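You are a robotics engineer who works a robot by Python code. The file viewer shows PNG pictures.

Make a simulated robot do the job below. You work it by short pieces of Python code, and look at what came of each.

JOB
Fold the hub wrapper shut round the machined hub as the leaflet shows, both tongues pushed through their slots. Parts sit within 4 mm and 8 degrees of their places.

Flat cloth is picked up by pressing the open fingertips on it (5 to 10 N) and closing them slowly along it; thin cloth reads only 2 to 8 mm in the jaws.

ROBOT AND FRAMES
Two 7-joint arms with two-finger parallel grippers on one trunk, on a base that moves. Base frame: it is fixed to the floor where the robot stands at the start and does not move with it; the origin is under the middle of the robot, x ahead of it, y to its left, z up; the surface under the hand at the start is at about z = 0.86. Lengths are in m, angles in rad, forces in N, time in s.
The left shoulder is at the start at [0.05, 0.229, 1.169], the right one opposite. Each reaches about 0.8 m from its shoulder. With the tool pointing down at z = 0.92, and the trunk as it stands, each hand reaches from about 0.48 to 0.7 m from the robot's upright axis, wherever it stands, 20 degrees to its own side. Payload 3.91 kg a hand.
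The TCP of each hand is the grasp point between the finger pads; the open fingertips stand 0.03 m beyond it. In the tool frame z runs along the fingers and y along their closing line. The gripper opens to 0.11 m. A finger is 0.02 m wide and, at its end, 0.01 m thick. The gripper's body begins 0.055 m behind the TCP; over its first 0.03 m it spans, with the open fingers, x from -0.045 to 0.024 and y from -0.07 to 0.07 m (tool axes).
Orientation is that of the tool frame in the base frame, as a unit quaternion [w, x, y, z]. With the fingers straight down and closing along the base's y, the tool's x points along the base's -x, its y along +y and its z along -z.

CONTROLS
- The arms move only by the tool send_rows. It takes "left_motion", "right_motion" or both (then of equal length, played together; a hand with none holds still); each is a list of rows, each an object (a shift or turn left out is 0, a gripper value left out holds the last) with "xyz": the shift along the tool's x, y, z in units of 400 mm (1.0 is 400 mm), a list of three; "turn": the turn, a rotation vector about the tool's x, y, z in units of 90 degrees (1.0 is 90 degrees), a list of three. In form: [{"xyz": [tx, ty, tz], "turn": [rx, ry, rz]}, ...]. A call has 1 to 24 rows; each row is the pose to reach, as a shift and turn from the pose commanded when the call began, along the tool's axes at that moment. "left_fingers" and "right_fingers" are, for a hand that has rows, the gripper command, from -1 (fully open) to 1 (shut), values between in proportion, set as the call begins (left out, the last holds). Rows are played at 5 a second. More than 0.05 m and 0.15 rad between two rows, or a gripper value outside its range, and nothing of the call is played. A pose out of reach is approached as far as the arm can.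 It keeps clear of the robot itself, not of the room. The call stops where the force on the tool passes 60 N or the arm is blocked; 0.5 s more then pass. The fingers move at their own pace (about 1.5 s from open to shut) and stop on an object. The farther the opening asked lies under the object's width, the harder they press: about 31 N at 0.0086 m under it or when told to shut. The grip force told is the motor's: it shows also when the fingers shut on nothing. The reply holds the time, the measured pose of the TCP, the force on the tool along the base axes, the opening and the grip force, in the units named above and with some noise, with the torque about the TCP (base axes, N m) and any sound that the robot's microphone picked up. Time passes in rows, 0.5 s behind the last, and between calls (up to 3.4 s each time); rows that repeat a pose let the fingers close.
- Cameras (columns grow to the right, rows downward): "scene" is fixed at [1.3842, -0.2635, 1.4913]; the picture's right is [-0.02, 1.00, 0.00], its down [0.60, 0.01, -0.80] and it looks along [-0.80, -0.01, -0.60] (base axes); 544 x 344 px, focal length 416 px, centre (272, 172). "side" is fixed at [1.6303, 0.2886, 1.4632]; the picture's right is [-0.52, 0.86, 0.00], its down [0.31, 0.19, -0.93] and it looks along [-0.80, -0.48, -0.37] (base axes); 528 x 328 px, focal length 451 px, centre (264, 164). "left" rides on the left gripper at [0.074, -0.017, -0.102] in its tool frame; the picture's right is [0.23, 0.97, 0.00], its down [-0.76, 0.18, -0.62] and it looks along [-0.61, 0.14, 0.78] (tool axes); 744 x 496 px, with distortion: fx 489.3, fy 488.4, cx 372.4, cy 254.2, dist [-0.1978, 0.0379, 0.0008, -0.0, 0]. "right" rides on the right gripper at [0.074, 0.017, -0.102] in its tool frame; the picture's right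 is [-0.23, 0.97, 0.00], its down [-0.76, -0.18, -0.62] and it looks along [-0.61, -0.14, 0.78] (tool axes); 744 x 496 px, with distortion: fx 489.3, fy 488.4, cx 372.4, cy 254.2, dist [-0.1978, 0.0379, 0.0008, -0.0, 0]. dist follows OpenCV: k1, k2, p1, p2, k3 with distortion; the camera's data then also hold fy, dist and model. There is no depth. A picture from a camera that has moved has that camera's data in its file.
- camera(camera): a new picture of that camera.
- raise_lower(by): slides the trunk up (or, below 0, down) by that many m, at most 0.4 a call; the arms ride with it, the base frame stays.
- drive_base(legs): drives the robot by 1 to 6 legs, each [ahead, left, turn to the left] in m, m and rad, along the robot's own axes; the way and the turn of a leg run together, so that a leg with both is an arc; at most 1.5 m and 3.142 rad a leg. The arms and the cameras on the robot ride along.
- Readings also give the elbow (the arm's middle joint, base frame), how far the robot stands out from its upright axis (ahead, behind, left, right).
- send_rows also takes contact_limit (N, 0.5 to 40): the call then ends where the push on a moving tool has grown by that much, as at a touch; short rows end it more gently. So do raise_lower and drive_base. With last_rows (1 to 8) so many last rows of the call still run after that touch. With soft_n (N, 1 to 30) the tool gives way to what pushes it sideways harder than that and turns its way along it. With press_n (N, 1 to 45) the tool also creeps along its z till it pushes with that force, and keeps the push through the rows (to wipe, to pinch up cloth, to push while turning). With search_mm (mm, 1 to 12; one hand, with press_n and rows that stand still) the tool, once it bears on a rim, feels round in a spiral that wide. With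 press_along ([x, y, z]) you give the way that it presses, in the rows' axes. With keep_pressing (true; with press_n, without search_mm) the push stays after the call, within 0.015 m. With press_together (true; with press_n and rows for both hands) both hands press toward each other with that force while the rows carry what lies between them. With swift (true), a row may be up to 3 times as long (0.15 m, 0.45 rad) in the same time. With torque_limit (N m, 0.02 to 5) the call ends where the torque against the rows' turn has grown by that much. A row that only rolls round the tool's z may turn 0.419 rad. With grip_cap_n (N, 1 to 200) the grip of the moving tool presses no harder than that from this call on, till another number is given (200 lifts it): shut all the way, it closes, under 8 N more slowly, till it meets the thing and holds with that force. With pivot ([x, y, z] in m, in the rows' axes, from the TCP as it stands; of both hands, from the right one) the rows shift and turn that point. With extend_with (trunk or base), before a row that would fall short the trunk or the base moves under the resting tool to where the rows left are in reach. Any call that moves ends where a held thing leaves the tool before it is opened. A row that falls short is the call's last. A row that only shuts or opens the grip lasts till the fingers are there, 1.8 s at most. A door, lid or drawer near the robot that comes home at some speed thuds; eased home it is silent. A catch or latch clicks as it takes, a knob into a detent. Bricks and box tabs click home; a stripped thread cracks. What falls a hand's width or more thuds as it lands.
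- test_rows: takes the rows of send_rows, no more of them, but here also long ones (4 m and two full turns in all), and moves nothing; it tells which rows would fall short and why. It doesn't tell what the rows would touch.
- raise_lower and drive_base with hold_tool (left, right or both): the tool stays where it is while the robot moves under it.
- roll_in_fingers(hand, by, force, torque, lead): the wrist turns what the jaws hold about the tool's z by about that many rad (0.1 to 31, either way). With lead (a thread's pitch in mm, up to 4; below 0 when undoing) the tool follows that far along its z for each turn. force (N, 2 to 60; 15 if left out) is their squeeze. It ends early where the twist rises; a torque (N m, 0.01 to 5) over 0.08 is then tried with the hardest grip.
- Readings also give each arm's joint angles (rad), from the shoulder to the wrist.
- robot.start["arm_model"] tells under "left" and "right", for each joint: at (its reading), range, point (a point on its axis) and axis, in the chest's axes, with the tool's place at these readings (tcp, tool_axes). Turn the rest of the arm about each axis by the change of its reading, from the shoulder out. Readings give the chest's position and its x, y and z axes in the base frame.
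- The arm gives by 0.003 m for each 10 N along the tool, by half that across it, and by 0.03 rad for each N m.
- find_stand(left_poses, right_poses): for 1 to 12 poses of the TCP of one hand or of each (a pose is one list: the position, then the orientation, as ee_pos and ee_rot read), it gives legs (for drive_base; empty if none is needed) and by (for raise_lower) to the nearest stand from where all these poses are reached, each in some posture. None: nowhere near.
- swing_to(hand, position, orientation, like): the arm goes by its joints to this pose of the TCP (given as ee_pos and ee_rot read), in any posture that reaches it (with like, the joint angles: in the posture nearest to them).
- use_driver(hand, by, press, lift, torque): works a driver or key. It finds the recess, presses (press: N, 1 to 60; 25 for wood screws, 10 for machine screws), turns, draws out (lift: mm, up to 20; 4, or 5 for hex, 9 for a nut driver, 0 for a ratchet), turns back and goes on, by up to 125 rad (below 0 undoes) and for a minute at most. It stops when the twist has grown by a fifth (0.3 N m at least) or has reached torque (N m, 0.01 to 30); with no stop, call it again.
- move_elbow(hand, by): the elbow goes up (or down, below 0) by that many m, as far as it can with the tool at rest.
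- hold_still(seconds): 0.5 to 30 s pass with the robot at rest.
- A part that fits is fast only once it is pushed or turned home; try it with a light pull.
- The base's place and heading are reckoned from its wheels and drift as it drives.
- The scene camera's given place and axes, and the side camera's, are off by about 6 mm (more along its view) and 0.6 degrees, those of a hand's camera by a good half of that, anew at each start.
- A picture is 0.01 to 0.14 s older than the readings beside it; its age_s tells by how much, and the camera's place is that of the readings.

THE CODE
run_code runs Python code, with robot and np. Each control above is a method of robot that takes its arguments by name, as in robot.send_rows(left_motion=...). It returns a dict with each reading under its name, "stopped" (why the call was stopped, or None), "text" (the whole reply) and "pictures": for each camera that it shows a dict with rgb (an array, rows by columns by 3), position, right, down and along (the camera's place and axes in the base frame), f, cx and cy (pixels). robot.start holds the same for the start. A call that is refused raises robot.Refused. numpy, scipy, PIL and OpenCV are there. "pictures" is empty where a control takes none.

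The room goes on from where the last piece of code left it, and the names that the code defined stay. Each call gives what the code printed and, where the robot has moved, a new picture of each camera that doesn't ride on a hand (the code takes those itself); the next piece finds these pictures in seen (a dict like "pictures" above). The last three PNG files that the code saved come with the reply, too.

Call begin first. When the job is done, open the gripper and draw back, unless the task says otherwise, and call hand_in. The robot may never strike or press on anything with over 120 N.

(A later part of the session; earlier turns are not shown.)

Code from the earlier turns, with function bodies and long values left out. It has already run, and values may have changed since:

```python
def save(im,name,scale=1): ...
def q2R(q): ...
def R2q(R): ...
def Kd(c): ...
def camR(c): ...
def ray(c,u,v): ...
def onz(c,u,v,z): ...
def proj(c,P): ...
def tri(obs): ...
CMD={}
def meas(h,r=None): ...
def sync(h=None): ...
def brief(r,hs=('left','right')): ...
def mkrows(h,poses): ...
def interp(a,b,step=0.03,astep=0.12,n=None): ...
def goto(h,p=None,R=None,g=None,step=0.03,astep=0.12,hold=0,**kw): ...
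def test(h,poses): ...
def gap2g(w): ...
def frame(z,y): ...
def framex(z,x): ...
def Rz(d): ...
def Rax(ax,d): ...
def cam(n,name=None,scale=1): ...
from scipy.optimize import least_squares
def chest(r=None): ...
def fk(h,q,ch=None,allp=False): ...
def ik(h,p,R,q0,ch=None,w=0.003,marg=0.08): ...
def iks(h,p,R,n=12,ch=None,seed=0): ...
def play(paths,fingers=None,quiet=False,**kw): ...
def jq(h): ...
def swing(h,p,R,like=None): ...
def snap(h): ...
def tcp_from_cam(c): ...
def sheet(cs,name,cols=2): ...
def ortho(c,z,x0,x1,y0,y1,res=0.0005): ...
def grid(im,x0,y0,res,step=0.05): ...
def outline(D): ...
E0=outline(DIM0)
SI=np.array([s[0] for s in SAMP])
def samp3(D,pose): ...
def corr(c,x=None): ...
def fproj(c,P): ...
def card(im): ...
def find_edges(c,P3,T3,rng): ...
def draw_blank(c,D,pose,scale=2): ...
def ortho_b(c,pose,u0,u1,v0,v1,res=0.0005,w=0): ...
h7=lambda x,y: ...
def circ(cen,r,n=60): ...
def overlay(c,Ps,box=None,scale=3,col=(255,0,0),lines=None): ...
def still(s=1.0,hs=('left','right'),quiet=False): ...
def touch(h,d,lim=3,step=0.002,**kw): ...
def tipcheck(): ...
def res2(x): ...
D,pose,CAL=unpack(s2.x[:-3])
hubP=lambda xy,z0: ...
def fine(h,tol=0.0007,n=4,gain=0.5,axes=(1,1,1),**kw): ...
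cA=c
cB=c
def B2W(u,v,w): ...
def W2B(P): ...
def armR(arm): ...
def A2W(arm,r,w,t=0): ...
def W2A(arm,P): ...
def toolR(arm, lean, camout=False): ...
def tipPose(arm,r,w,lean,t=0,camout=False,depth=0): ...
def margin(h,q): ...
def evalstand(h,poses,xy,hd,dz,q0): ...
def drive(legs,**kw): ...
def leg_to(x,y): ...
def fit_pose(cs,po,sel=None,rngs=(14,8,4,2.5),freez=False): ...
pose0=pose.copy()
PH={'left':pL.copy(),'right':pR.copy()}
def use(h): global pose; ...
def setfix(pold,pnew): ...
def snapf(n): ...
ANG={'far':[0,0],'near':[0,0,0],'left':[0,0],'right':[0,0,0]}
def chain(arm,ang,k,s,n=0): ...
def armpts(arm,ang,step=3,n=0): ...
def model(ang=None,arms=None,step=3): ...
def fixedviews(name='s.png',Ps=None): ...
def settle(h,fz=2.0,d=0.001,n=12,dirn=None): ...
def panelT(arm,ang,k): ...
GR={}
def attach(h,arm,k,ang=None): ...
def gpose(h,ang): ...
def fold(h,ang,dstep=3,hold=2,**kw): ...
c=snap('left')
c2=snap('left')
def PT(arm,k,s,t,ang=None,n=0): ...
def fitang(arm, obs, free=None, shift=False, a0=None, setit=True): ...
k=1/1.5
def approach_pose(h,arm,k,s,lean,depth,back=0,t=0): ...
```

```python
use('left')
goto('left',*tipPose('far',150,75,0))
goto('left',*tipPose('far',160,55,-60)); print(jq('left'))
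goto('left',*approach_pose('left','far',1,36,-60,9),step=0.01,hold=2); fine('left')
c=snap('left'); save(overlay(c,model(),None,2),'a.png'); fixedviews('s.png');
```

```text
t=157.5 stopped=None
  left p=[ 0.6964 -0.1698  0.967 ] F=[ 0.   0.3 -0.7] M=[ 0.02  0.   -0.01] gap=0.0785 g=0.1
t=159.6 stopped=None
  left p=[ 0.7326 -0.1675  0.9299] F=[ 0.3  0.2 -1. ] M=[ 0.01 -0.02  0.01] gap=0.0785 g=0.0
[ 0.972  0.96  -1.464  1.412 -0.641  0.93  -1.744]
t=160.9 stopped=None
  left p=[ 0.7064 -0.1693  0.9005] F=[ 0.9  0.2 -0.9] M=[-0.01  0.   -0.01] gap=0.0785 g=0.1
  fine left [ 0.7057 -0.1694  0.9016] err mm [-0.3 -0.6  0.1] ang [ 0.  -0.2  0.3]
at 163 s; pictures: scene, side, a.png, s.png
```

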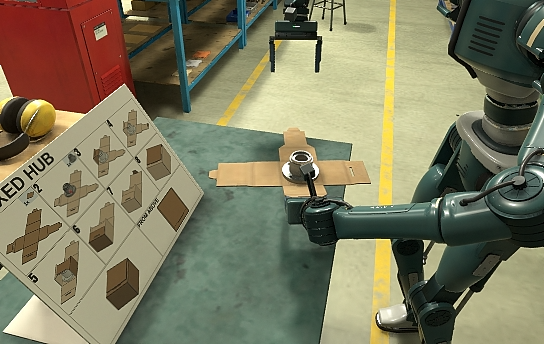

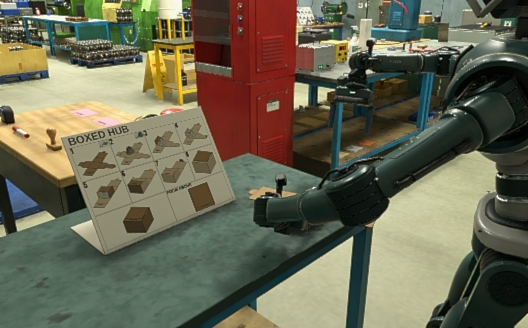

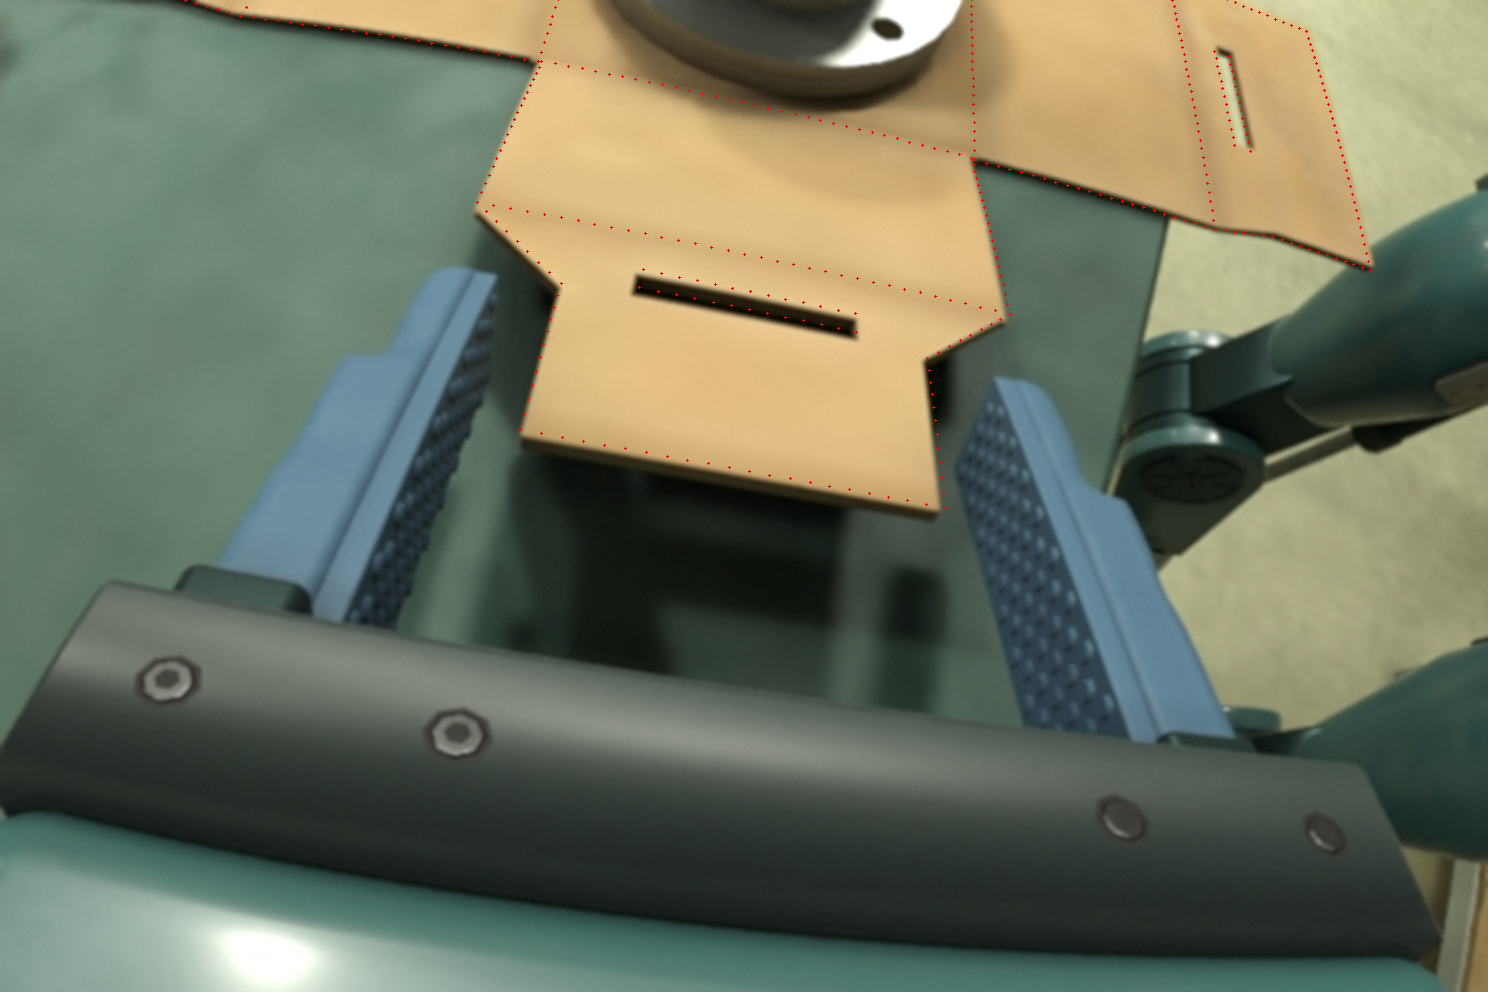

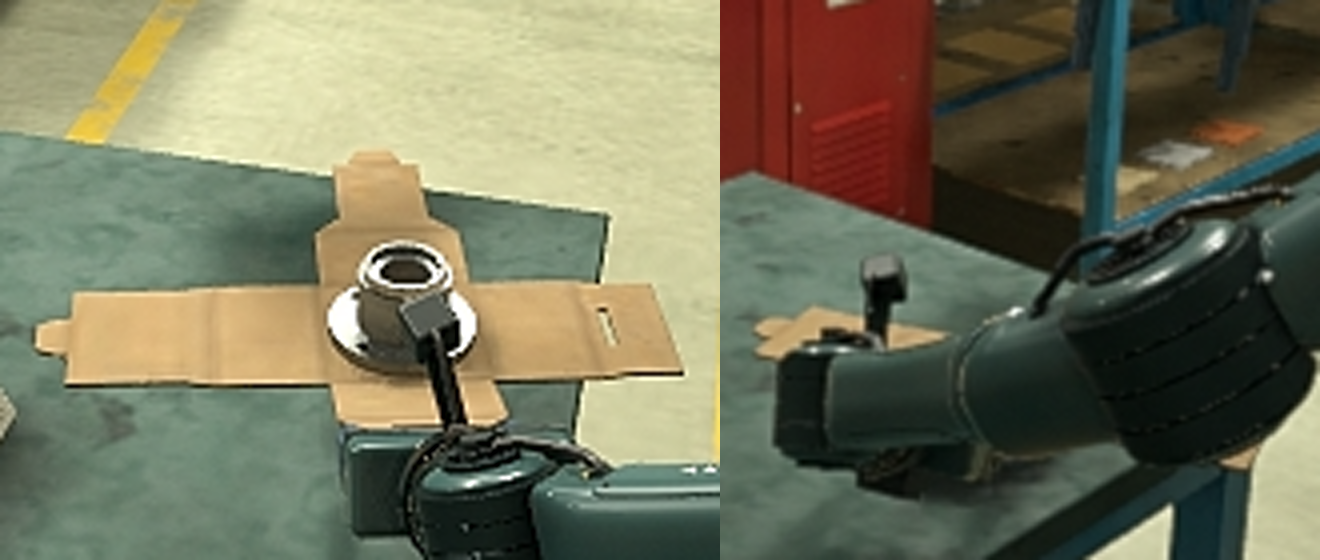

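```python
goto('left',g=gap2g(0.05),hold=8,grip_cap_n=8)
attach('left','far',1)
for a in ([19,25],[19,55],[18,85],[15,104],[13,115]):
    r=fold('left',a,dstep=4,hold=3)
    if r.get('bad') or np.linalg.norm(r['left_force'])>7: break
c=snap('left'); save(overlay(c,model(),None,2),'a.png'); print(jq('left'))
fixedviews('s.png');
```

```text
t=166.3 stopped=None
  left p=[ 0.7056 -0.1695  0.9017] F=[-0.7  0.1 -0.9] M=[0.01 0.   0.03] gap=0.0610 g=8.2
  attach: tip in panel frame (mm) [26.9 -0.9 -1.6]
t=168.4 stopped=None
  left p=[ 0.6927 -0.1689  0.9235] F=[2.1 1.1 2.6] M=[-0.02  0.06  0.13] gap=0.0610 g=8.2
t=170.7 stopped=None
  left p=[ 0.6675 -0.1727  0.9362] F=[3.1 0.3 3.4] M=[ 0.14 -0.07  0.  ] gap=0.0610 g=8.8
t=173.0 stopped=None
  left p=[ 0.6404 -0.1745  0.9344] F=[ 3.5 -2.4  1.9] M=[ 0.06 -0.12  0.05] gap=0.0610 g=8.5
t=174.7 stopped=None
  left p=[ 0.6259 -0.1749  0.9234] F=[2.3 0.2 2.2] M=[ 0.04 -0.09  0.02] gap=0.0610 g=8.2
t=176.0 stopped=None
  left p=[ 0.6189 -0.1762  0.9171] F=[-0.2 -3.2  1.7] M=[ 0.05 -0.01  0.05] gap=0.0610 g=8.6
[ 1.449 -0.201 -2.276  1.011 -1.59   1.756 -0.321]
at 176 s; pictures: scene, side, a.png, s.png
```

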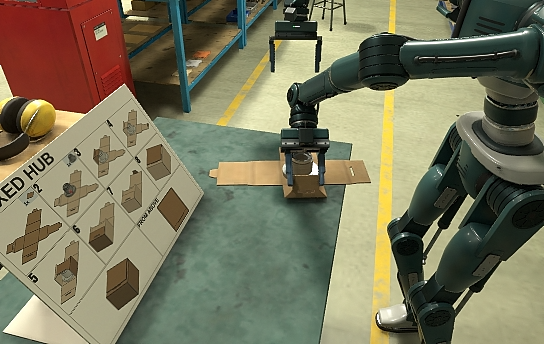

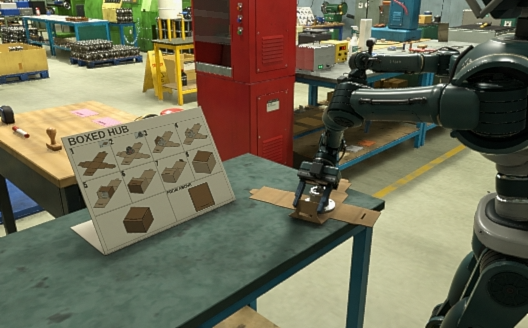

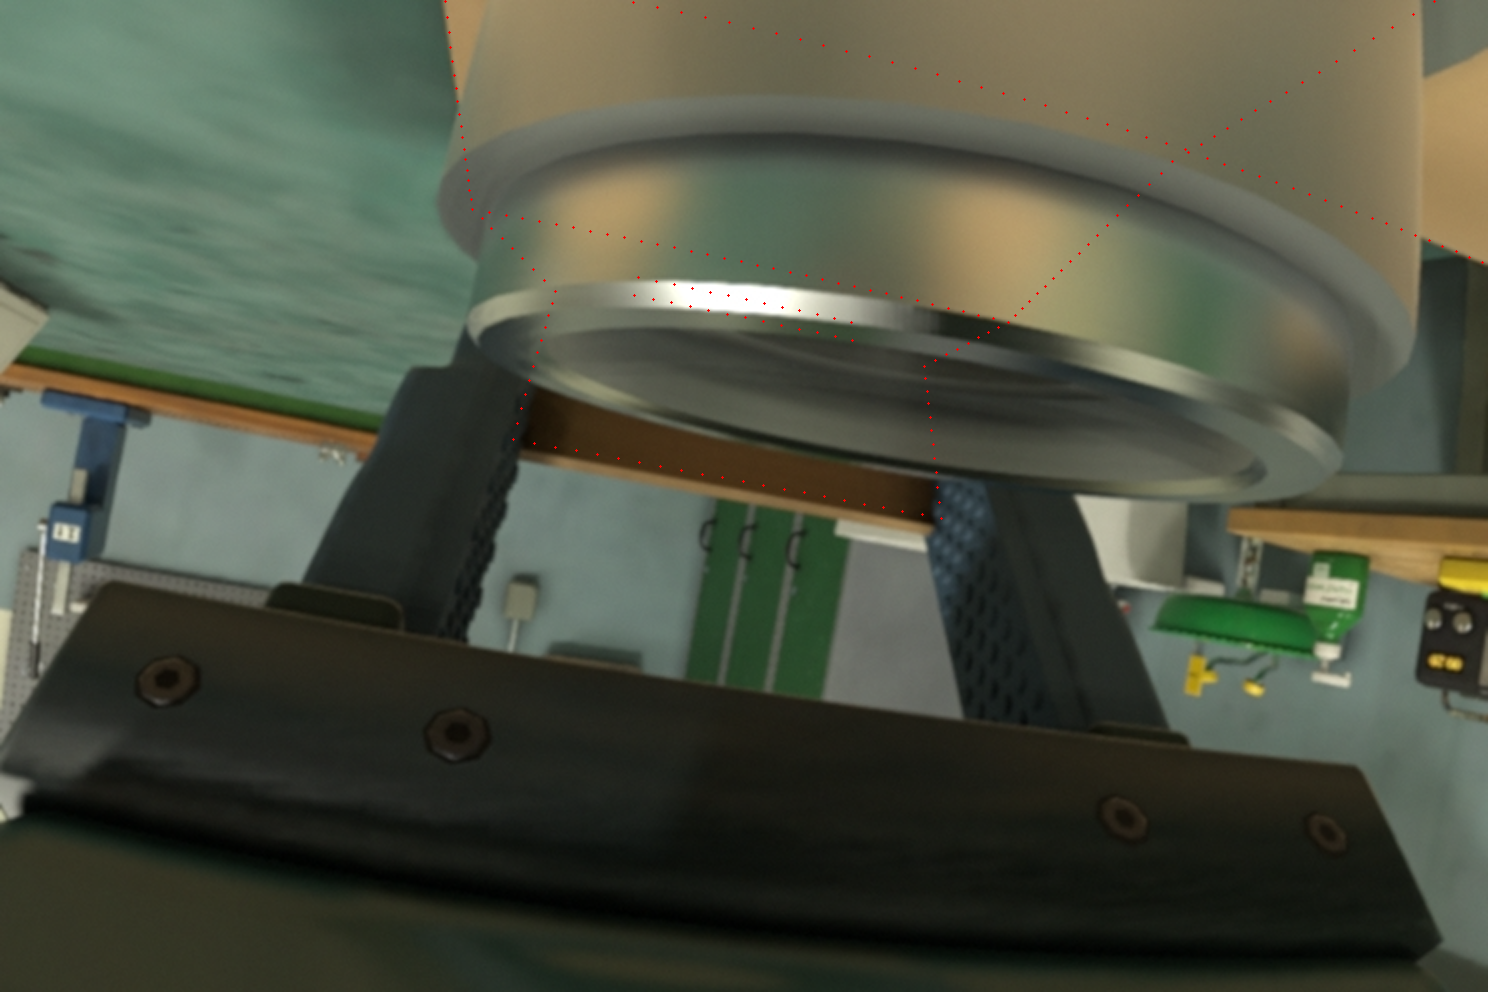

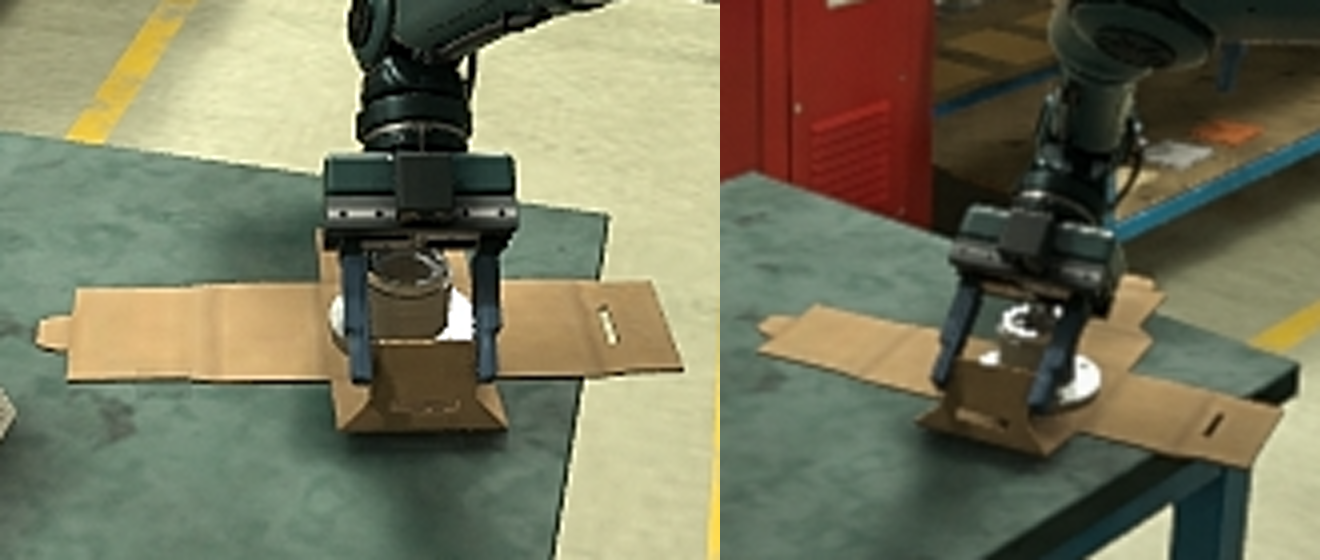

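```python
fold('left',[18,88],dstep=4)
goto('left',g=gap2g(0.078),hold=5)
c=snap('left'); save(overlay(c,model(),None,1.5),'a.png'); cq=c
use('left')
goto('left',*tipPose('far',100,100,0))
goto('left',*tipPose('far',90,150,-35),hold=2); cl=snap('left')
selflat=np.array([E0[i].mean(0)[0]<0.055 for i in SI])
PH['left']=fit_pose([cl],PH['left'],sel=selflat,rngs=(8,4,2.5)); use('left')
save(overlay(cl,model(),None,2),'b.png')
```

```text
t=178.0 stopped=None
  left p=[ 0.6342 -0.1737  0.9329] F=[0.8 0.  1. ] M=[ 0.07 -0.02 -0.07] gap=0.0610 g=7.8
t=179.8 stopped=None
  left p=[ 0.6342 -0.1738  0.9329] F=[-1.  -0.4 -0.3] M=[ 0.   -0.03 -0.02] gap=0.0783 g=0.1
t=181.3 stopped=None
  left p=[ 0.6473 -0.1715  0.9913] F=[-0.3 -0.2 -0.5] M=[-0.02  0.02  0.02] gap=0.0783 g=0.1
t=183.1 stopped=None
  left p=[ 0.6542 -0.1712  1.0341] F=[0.7 0.5 0.1] M=[0.01 0.01 0.  ] gap=0.0783 g=0.0
fit [ 0.5429 -0.1812  0.862   4.708 ] med 0.22 [135]
at 183 s; pictures: scene, side, a.png, b.png
```

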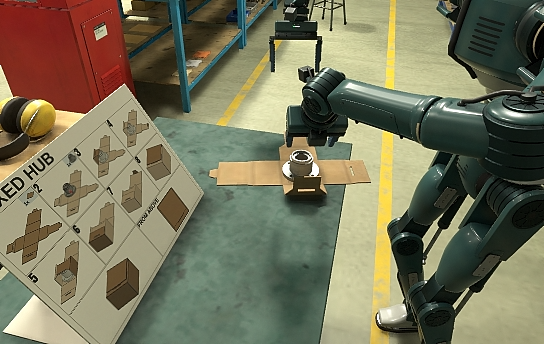

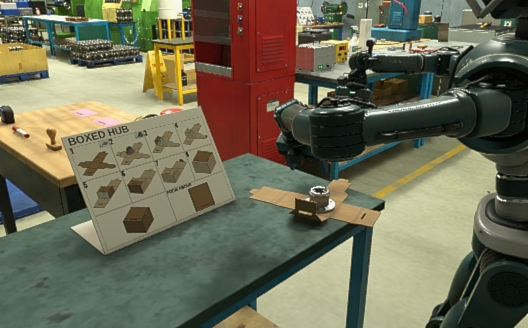

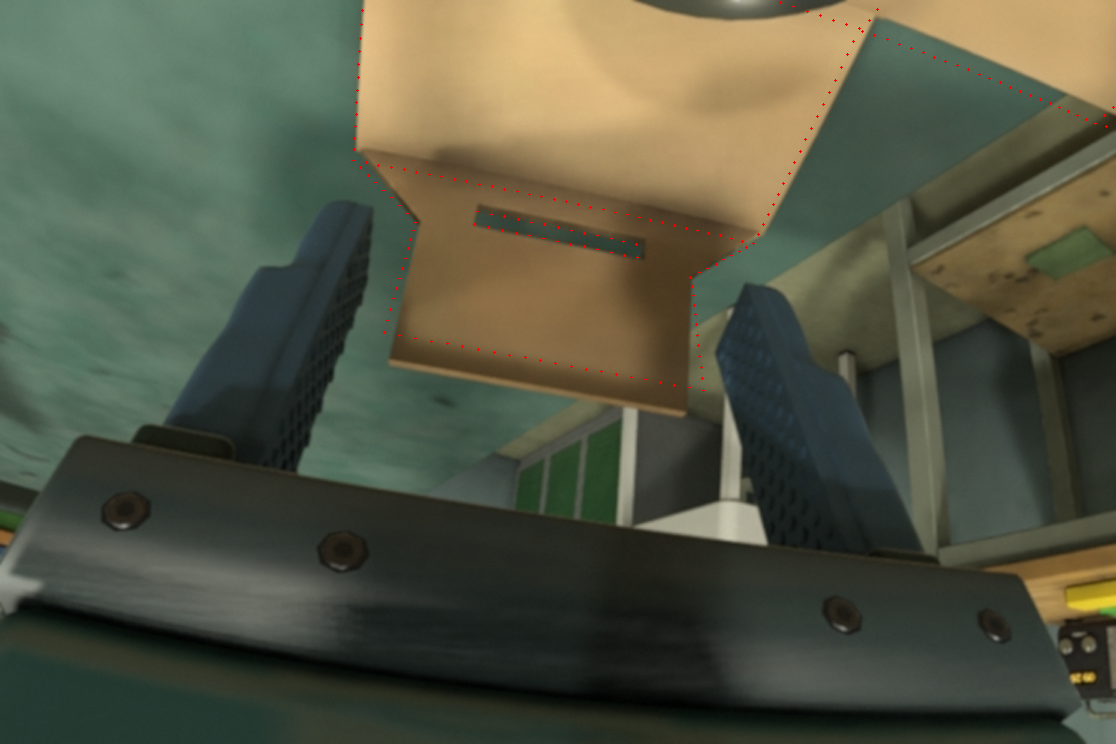

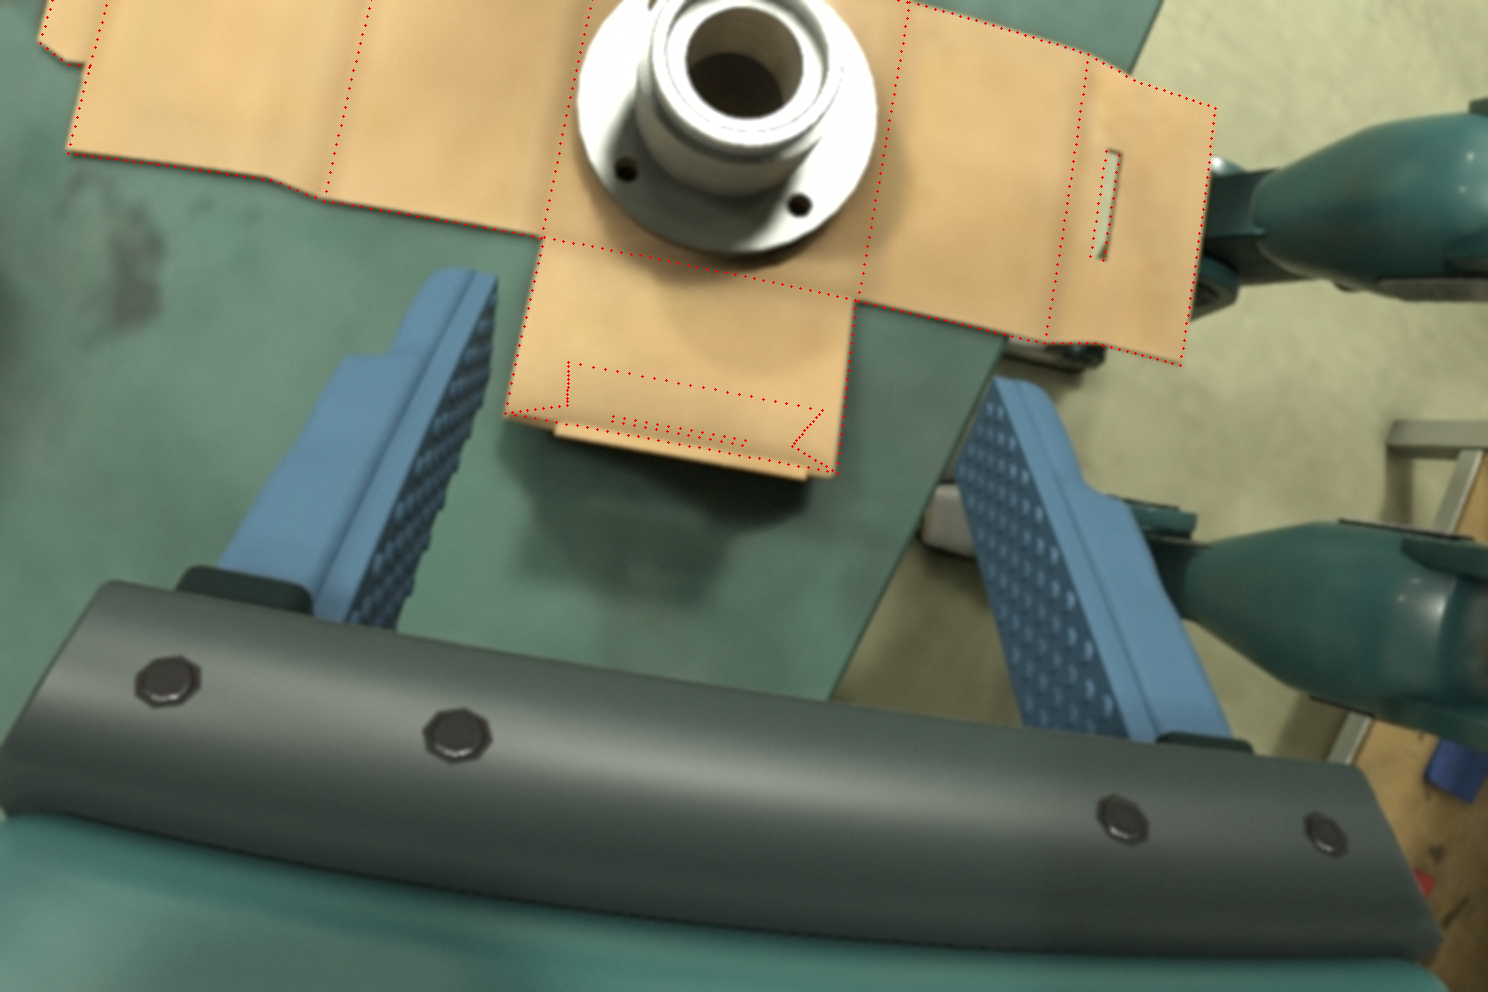

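```python
k=1/1.5
fitang('far',[(cq,0,59,-50.2,357*k,149*k),(cq,0,59,50.2,763*k,234*k),(cq,1,52.3,-31.7,390*k,362*k),(cq,1,52.3,31.7,686*k,413*k),(cq,1,18.5,-31.7,417*k,222*k),(cq,1,18.5,31.7,693*k,277*k),
 (cl,1,52.3,-31.7,556/2,430/2),(cl,1,52.3,31.7,806/2,475/2),(cl,0,59,-50.2,505/2,415/2),(cl,0,59,50.2,834/2,474/2)],shift=True)
```

```text
angles far [16.  72.5] shift [-0.1  0.  -0. ] res [ 1.2 -1.5 -1.4 -1.6 -0.4 -0.5 -1.1  0.3  2.3  2.  -2.   1.4 -0.2 -0.8  1.8 -0.5 -0.1 -0.5  0.4 -0.2]
at 183 s; pictures: none, as the robot has not moved
```

```python
use('left')
goto('left',*tipPose('far',135,90,-55))
goto('left',*approach_pose('left','far',1,38,-55,8,back=22))
goto('left',*approach_pose('left','far',1,38,-55,8),step=0.008,hold=2); fine('left')
goto('left',g=gap2g(0.05),hold=8,grip_cap_n=8)
c=snap('left'); save(overlay(c,model(),None,1.5),'a.png')
attach('left','far',1)
def hingeM(h,sec=2):
    r=still(sec,quiet=True); arm=GR[h]['arm']; F=np.array(r[h+'_force']); M=np.array(r[h+'_moment']); p=np.array(r[h+'_ee_pos']); ax=armR(arm)@[0,-1,0]
    print('   ang',np.round(ANG[arm]),'F(r,t,w)',np.round(armR(arm).T@F,1),'hinge moments',[round(float(-(M+np.cross(p-panelT(arm,ANG[arm],k)[0],F))@ax),3) for k in range(GR[h]['k']+1)])
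hingeM('left')
for a in ([20,95],[25,115],[30,126],[32,136]):
    r=fold('left',a,dstep=4,hold=1,quiet=True); hingeM('left')
    if r.get('bad') or np.linalg.norm(r['left_force'])>7: break
c=snap('left'); save(overlay(c,model(),None,1.5),'b.png'); print(jq('left'))
fixedviews('s.png');
```

```text
t=184.2 stopped=None
  left p=[ 0.7047 -0.1669  0.968 ] F=[-0.1  0.   0. ] M=[ 0.01 -0.03  0.  ] gap=0.0783 g=0.0
t=185.1 stopped=None
  left p=[ 0.6901 -0.1663  0.9391] F=[-0.4 -0.7 -1. ] M=[-0.01 -0.03  0.02] gap=0.0783 g=0.1
t=186.2 stopped=None
  left p=[ 0.6721 -0.1691  0.9269] F=[ 0.  -0.7  0.1] M=[-0.01  0.02 -0.01] gap=0.0783 g=0.1
  fine left [ 0.6703 -0.1702  0.9274] err mm [-0.   0.5 -0.4] ang [-0.14  0.23 -0.24]
t=191.4 stopped=None
  left p=[ 0.6704 -0.1702  0.9273] F=[ 0.4 -0.1 -0.7] M=[0.04 0.02 0.02] gap=0.0611 g=8.3
  attach: tip in panel frame (mm) [32.8  0.5  6.4]
   ang [16. 72.] F(r,t,w) [ 1.1 -0.4  0.6] hinge moments [0.087, 0.104]
   ang [20. 95.] F(r,t,w) [ 0.4 -0.6  0.6] hinge moments [-0.061, -0.037]
   ang [ 25. 115.] F(r,t,w) [ 2.5 -0.4  1.7] hinge moments [0.013, 0.042]
   ang [ 30. 126.] F(r,t,w) [ 0.3 -0.   0.9] hinge moments [0.002, 0.039]
   ang [ 32. 136.] F(r,t,w) [ 0.4 -1.4  1.4] hinge moments [0.038, 0.096]
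[ 1.574  0.014 -2.169  1.297 -1.513  1.403 -0.283]
at 207 s; pictures: scene, side, a.png, b.png, s.png
```

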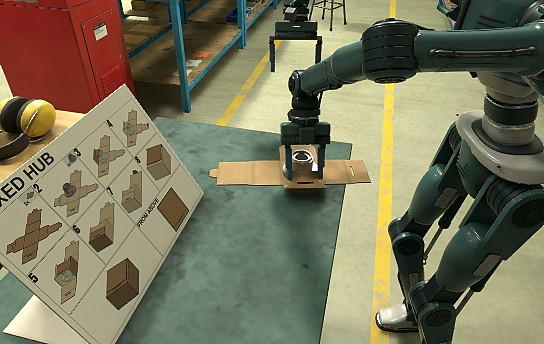

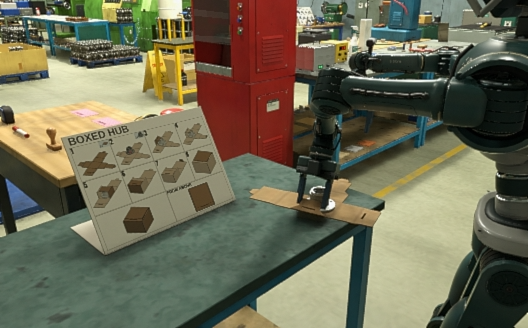

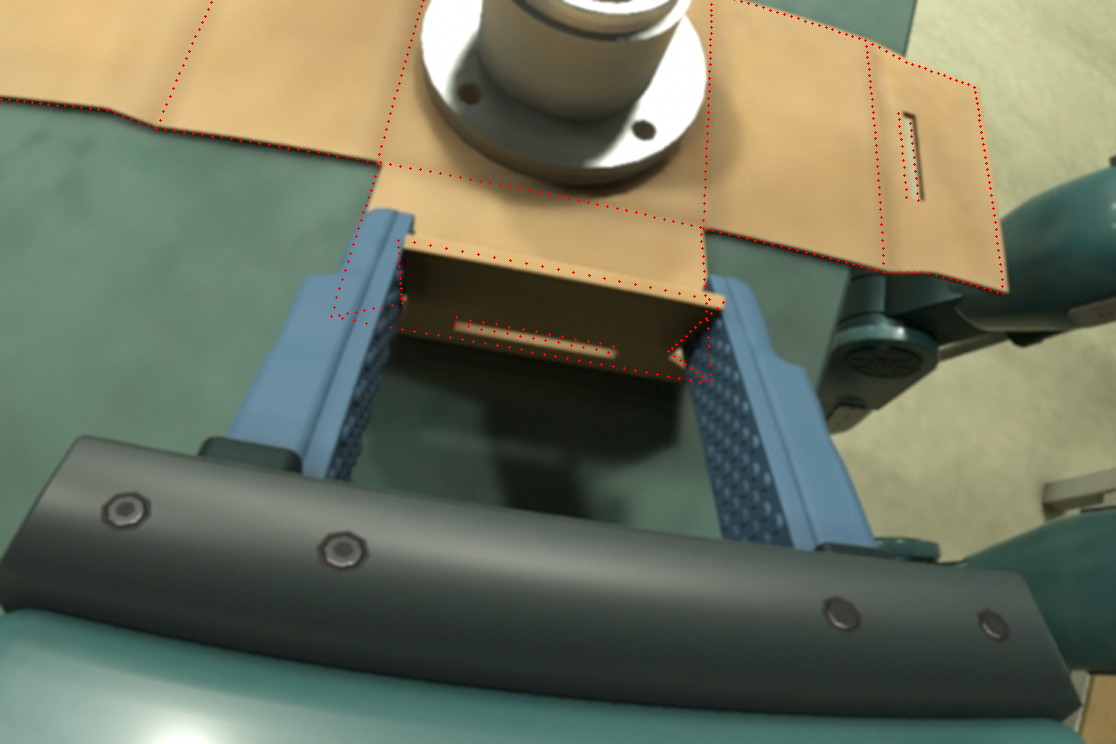

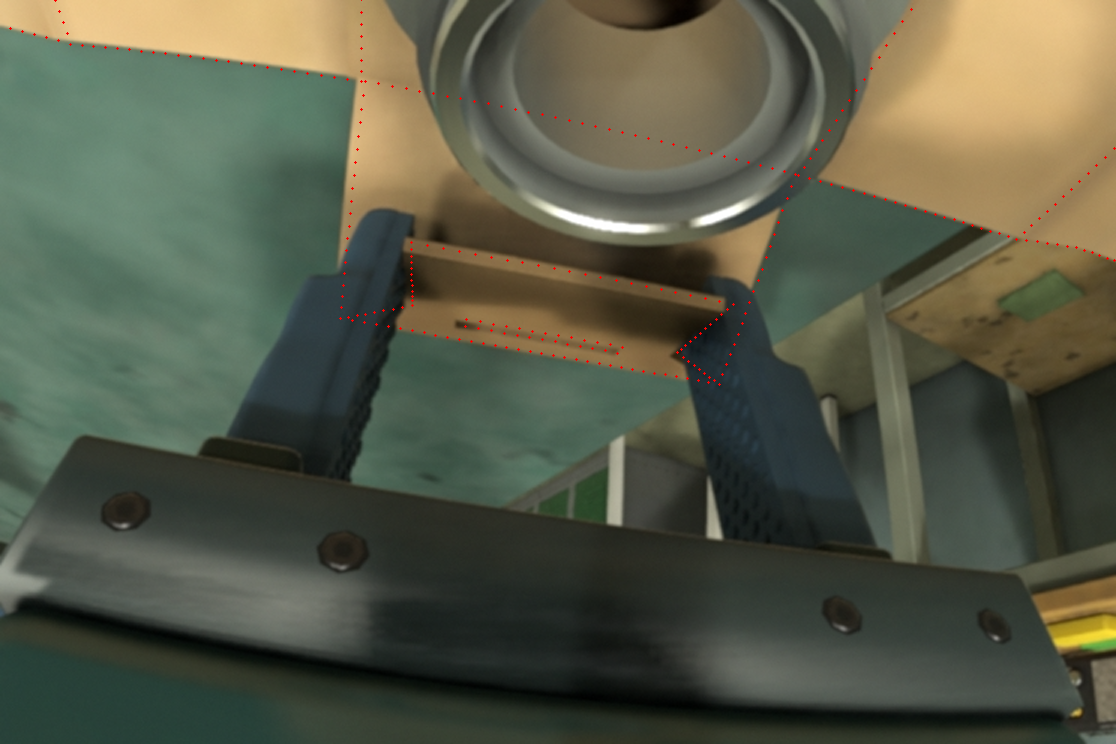

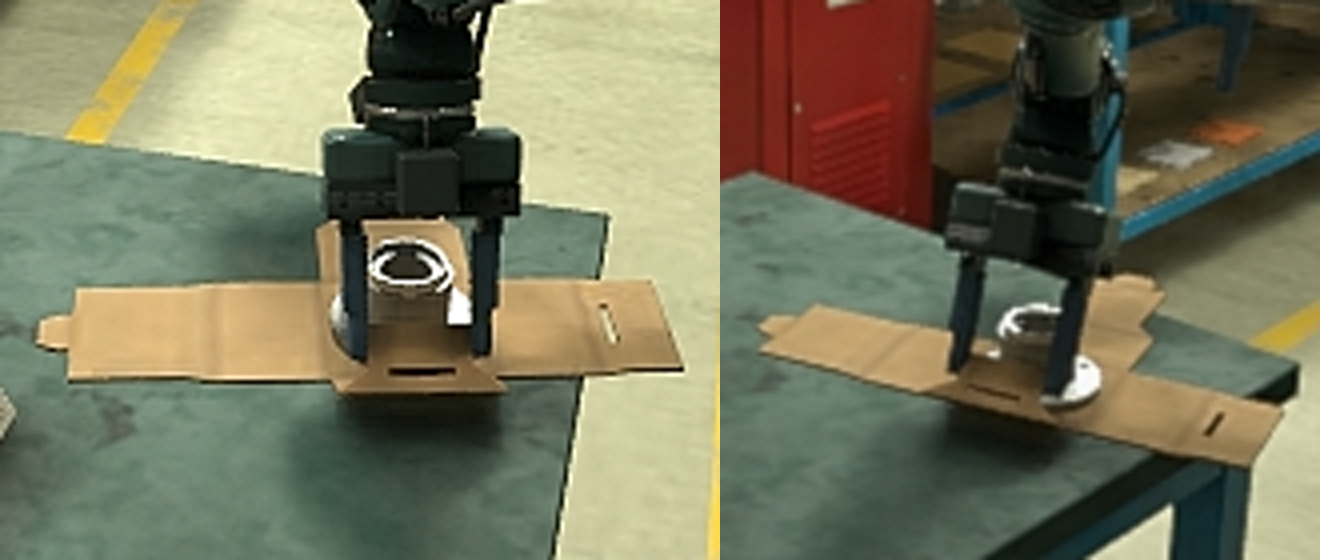

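```python
fold('left',[20,96],dstep=4)
goto('left',g=gap2g(0.078),hold=5)
still(2,quiet=True)
cq=snap('left'); save(overlay(cq,model(),None,2),'a.png')
```

```text
t=210.3 stopped=None
  left p=[ 0.6431 -0.1728  0.9352] F=[-0.2 -0.1 -0.4] M=[-0.04  0.01 -0.03] gap=0.0611 g=8.9
t=212.0 stopped=None
  left p=[ 0.6432 -0.1728  0.9352] F=[ 0.5  0.7 -0.1] M=[-0.01  0.    0.  ] gap=0.0782 g=0.1
at 214 s; pictures: scene, side, a.png
```

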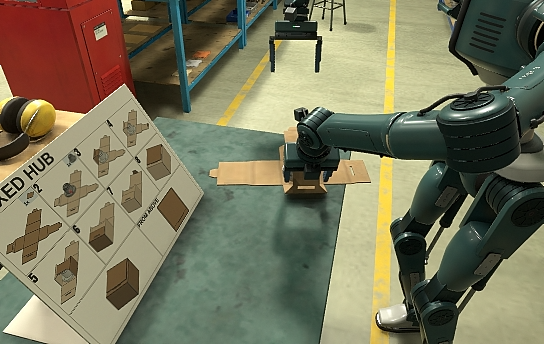

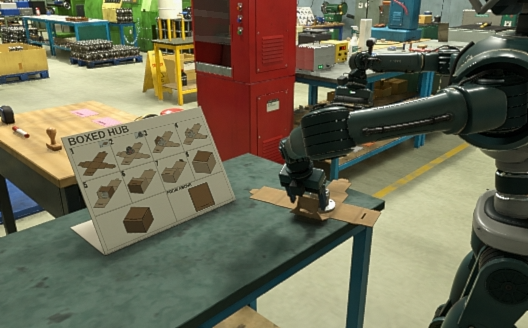

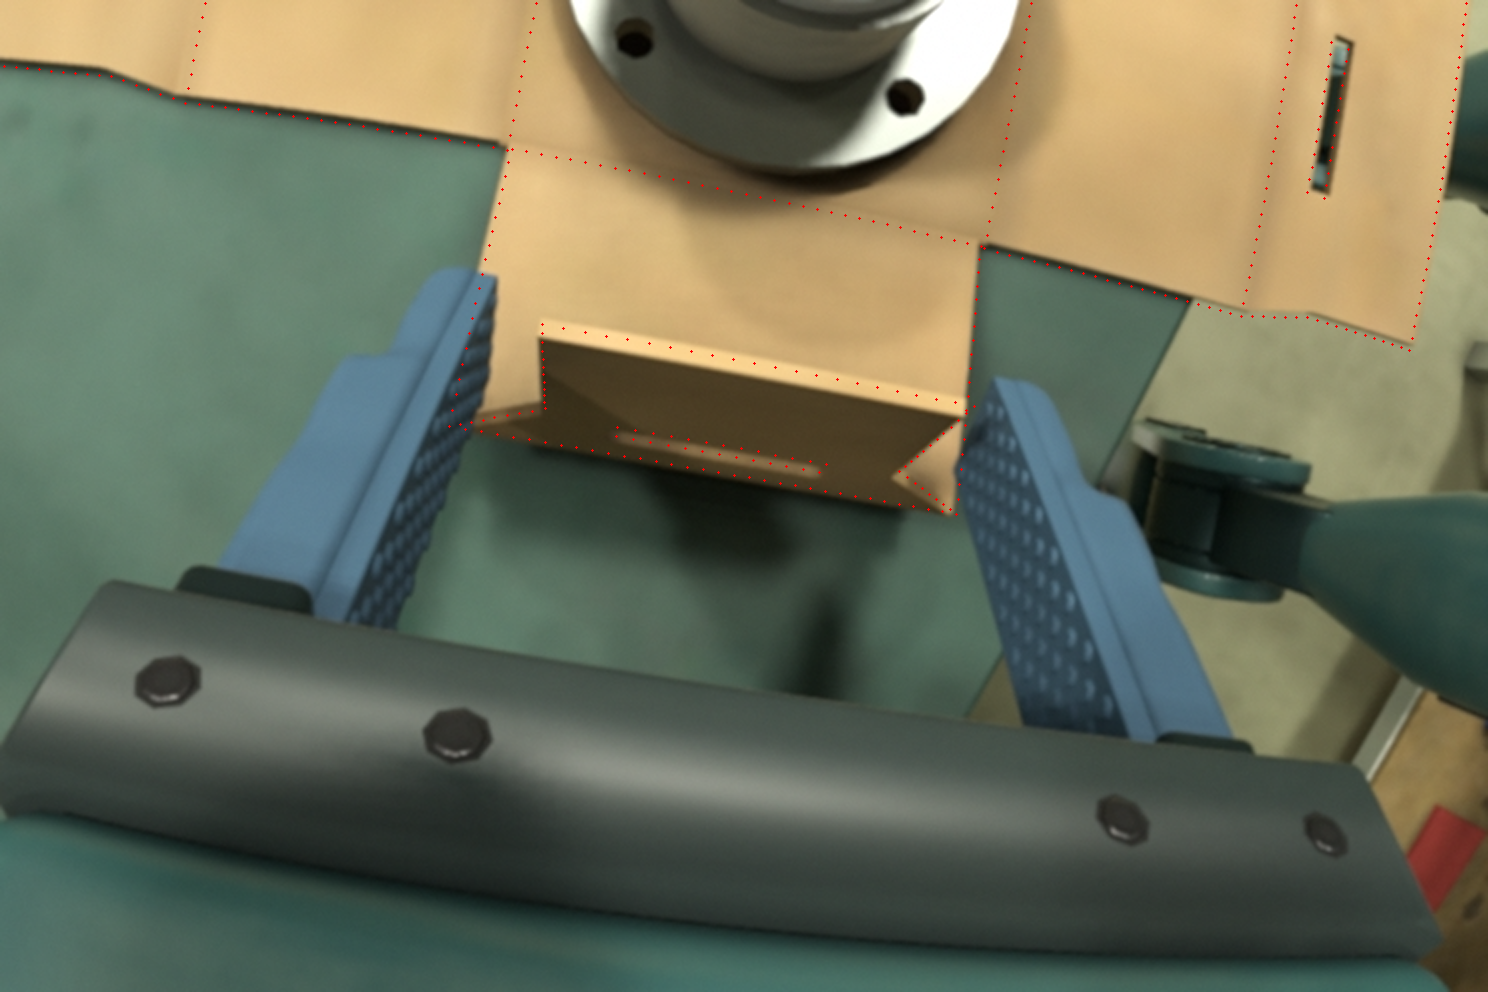

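```python
use('left'); poseq=fit_pose([cq],PH['left'],sel=selflat,rngs=(5,3))
# hub holes seen in the earlier overhead picture and this one, each relative to the wrapper fitted in the same picture
def hub_from(c,po,px,wf):
    global pose; keep=pose; pose=po; out=[W2B(onz(corr(c),u,v,po[2]+wf/1000)) for u,v in px]; pose=keep; return np.round(out,1)
for wf in (8,10):
    print(wf,hub_from(cq,poseq,[(635/2,38/2),(905/2,97/2)],wf), hub_from(cl,PH['left'],[(626/2,170/2),(799/2,206/2)],wf))
pA=fit_pose([cA],pose0,rngs=(5,3)); pB=fit_pose([cB],pose0,rngs=(5,3))
for wf in (8,10):
    print(wf,hub_from(cA,pA,[(100+605/2.5,326/2.5),(100+846/2.5,198/2.5)],wf),hub_from(cB,pB,[(100+555/2.5,229/2.5),(100+831/2.5,176/2.5)],wf))
```

```text
fit [ 0.5419 -0.181   0.862   4.7199] med 0.3 [90]
8 [[ 28.5 -29.6   9. ]
 [ 28.3  25.3   9. ]] [[ 28.6 -28.7   9. ]
 [ 28.6  25.6   9. ]]
10 [[ 29.  -29.5  11. ]
 [ 28.8  24.8  11. ]] [[ 29.2 -28.6  11. ]
 [ 29.1  25.3  11. ]]
fit [ 0.5322 -0.1905  0.863   3.1366] med 0.15 [166]
fit [ 0.5319 -0.1884  0.863   3.1921] med 0.14 [157]
8 [[-23.8 -29.2   9. ]
 [-24.3  25.4   9. ]] [[-25.5  24.6   9. ]
 [ 28.8  24.6   9. ]]
10 [[-24.6 -28.6  11. ]
 [-25.   25.4  11. ]] [[-25.2  25.3  11. ]
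 [ 28.7  25.2  11. ]]
at 214 s; pictures: none, as the robot has not moved
```

```python
PH['left']=poseq; use('left'); ANG['far']=[20,95.5]
goto('left',*tipPose('far',95,100,-15),g=gap2g(0.085))
goto('left',*tipPose('far',2,90,0,t=-1.7))
goto('left',*tipPose('far',2,17,0,t=-1.7),step=0.015,hold=2); fine('left')
goto('left',g=1,hold=8,grip_cap_n=200)
p0,R0_=meas('left'); CMD['left']=(p0,R0_)
c=snap('left'); save(overlay(c,model(),None,1.5),'a.png')
goto('left',p0+[0,0,0.007],R0_,step=0.003,hold=3)
tgt=p0+armR('far')@np.array([-0.0020,0.0013,0])
CMD['left']=(tgt+[0,0,0.003],R0_); fine('left',tol=0.0005,n=6)
print(W2B(meas('left')[0])-W2B(p0))
```

```text
t=214.9 stopped=None
  left p=[ 0.6455 -0.1734  0.9899] F=[-0.7 -0.2  0.2] M=[0.   0.02 0.03] gap=0.0851 g=0.1
t=216.1 stopped=None
  left p=[ 0.5428 -0.1835  0.9812] F=[ 0.5  0.2 -0.2] M=[ 0.    0.02 -0.05] gap=0.0851 g=0.2
t=217.7 stopped=None
  left p=[ 0.5447 -0.1832  0.9089] F=[-0.5 -1.  -0.3] M=[ 0.05 -0.02  0.  ] gap=0.0851 g=0.0
  fine left [ 0.5436 -0.1824  0.9072] err mm [-0.4  0.1 -0.8] ang [ 0.45  0.13 -0.02]
t=222.1 stopped=None
  left p=[ 0.5435 -0.1824  0.9074] F=[0.4 0.8 0.4] M=[-0.03  0.02  0.02] gap=0.0582 g=31.1
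t=223.4 stopped=None
  left p=[ 0.5449 -0.1831  0.9124] F=[ 0.1  0.3 -7.6] M=[-0.01 -0.02  0.02] gap=0.0579 g=30.5
  fine left [ 0.54   -0.1812  0.9097] err mm [-1.4  0.1 -0.7] ang [0. 0. 0.]
[-3.3894  1.4839  2.3   ]
at 227 s; pictures: scene, side, a.png
```

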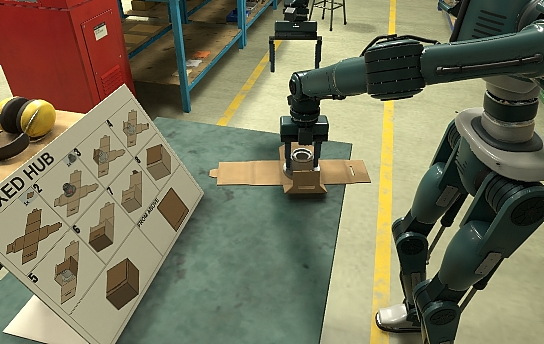

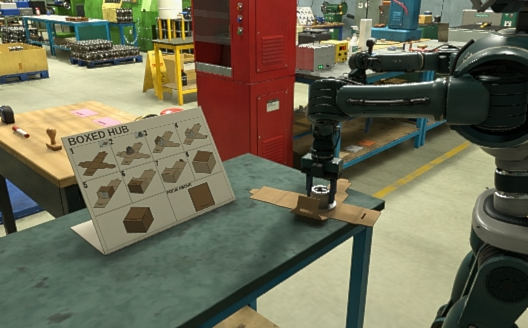

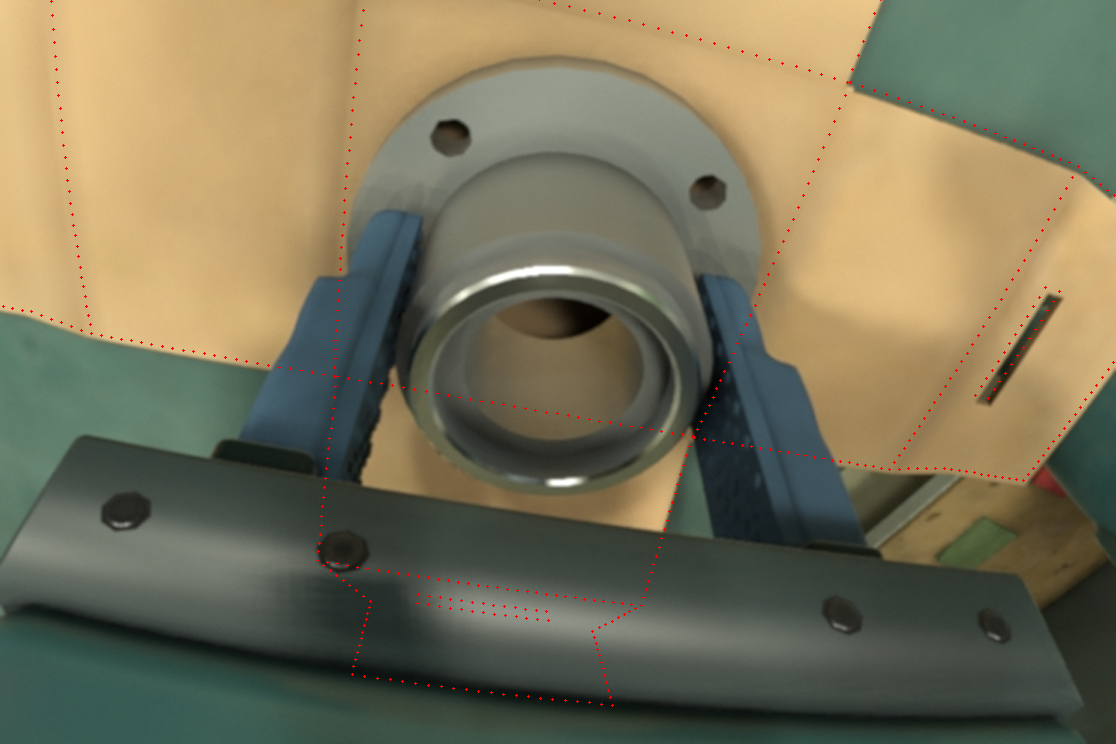

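```python
for i in range(5):
    d=W2B(meas('left')[0])-W2B(p0); print(d)
    e=np.array([-2.0,1.3])-d[:2]
    if np.linalg.norm(e)<0.6: break
    goto('left',CMD['left'][0]+armR('far')@np.r_[e*0.5,0]/1000,hold=2,quiet=True)
for i in range(8):
    r=goto('left',CMD['left'][0]+[0,0,-0.001],hold=2,quiet=True); print(W2B(meas('left')[0])-W2B(p0),r['left_force'])
    if r['left_force'][2]>-2: break
goto('left',g=gap2g(0.085),hold=5)
goto('left',*tipPose('far',2,90,0))
goto('left',*tipPose('far',40,130,-35),hold=2); cl=snap('left')
PH['left']=fit_pose([cl],PH['left'],sel=selflat,rngs=(6,4,2.5)); use('left')
hp=lambda: np.array([B2W(a,b,11) for a in (-27,27) for b in (-27,27)])
save(overlay(cl,np.vstack([model(),hp(),circ(B2W(0,0,11),0.0465)]),None,2),'b.png')
```

```text
[-3.3894  1.4839  2.3   ]
[-2.3178  1.0944  2.5   ]
[-2.1441  1.9831  2.7   ] [0.5, -1.2, -8.6]
[-1.7372  2.0499  2.2   ] [0.8, -0.2, -8.5]
[-2.3023  2.4979 -0.1   ] [-0.9, 0.0, -6.8]
[-2.3023  2.4979 -0.2   ] [-0.2, 1.0, -4.8]
[-2.3023  2.4979 -0.2   ] [0.6, 2.0, 0.4]
t=232.5 stopped=None
  left p=[ 0.5409 -0.1803  0.9071] F=[ 0.   1.1 -0.1] M=[-0.03 -0.03  0.01] gap=0.0849 g=0.1
t=233.5 stopped=None
  left p=[ 0.5414 -0.1803  0.9824] F=[-1.   0.8 -0.6] M=[ 0.01 -0.02  0.02] gap=0.0849 g=0.0
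t=235.6 stopped=None
  left p=[ 0.5987 -0.175   1.0186] F=[-0.5 -0.6  0.3] M=[-0.01  0.05  0.01] gap=0.0849 g=0.1
fit [ 0.5427 -0.1812  0.862   4.7491] med 0.18 [146]
at 236 s; pictures: scene, side, b.png
```

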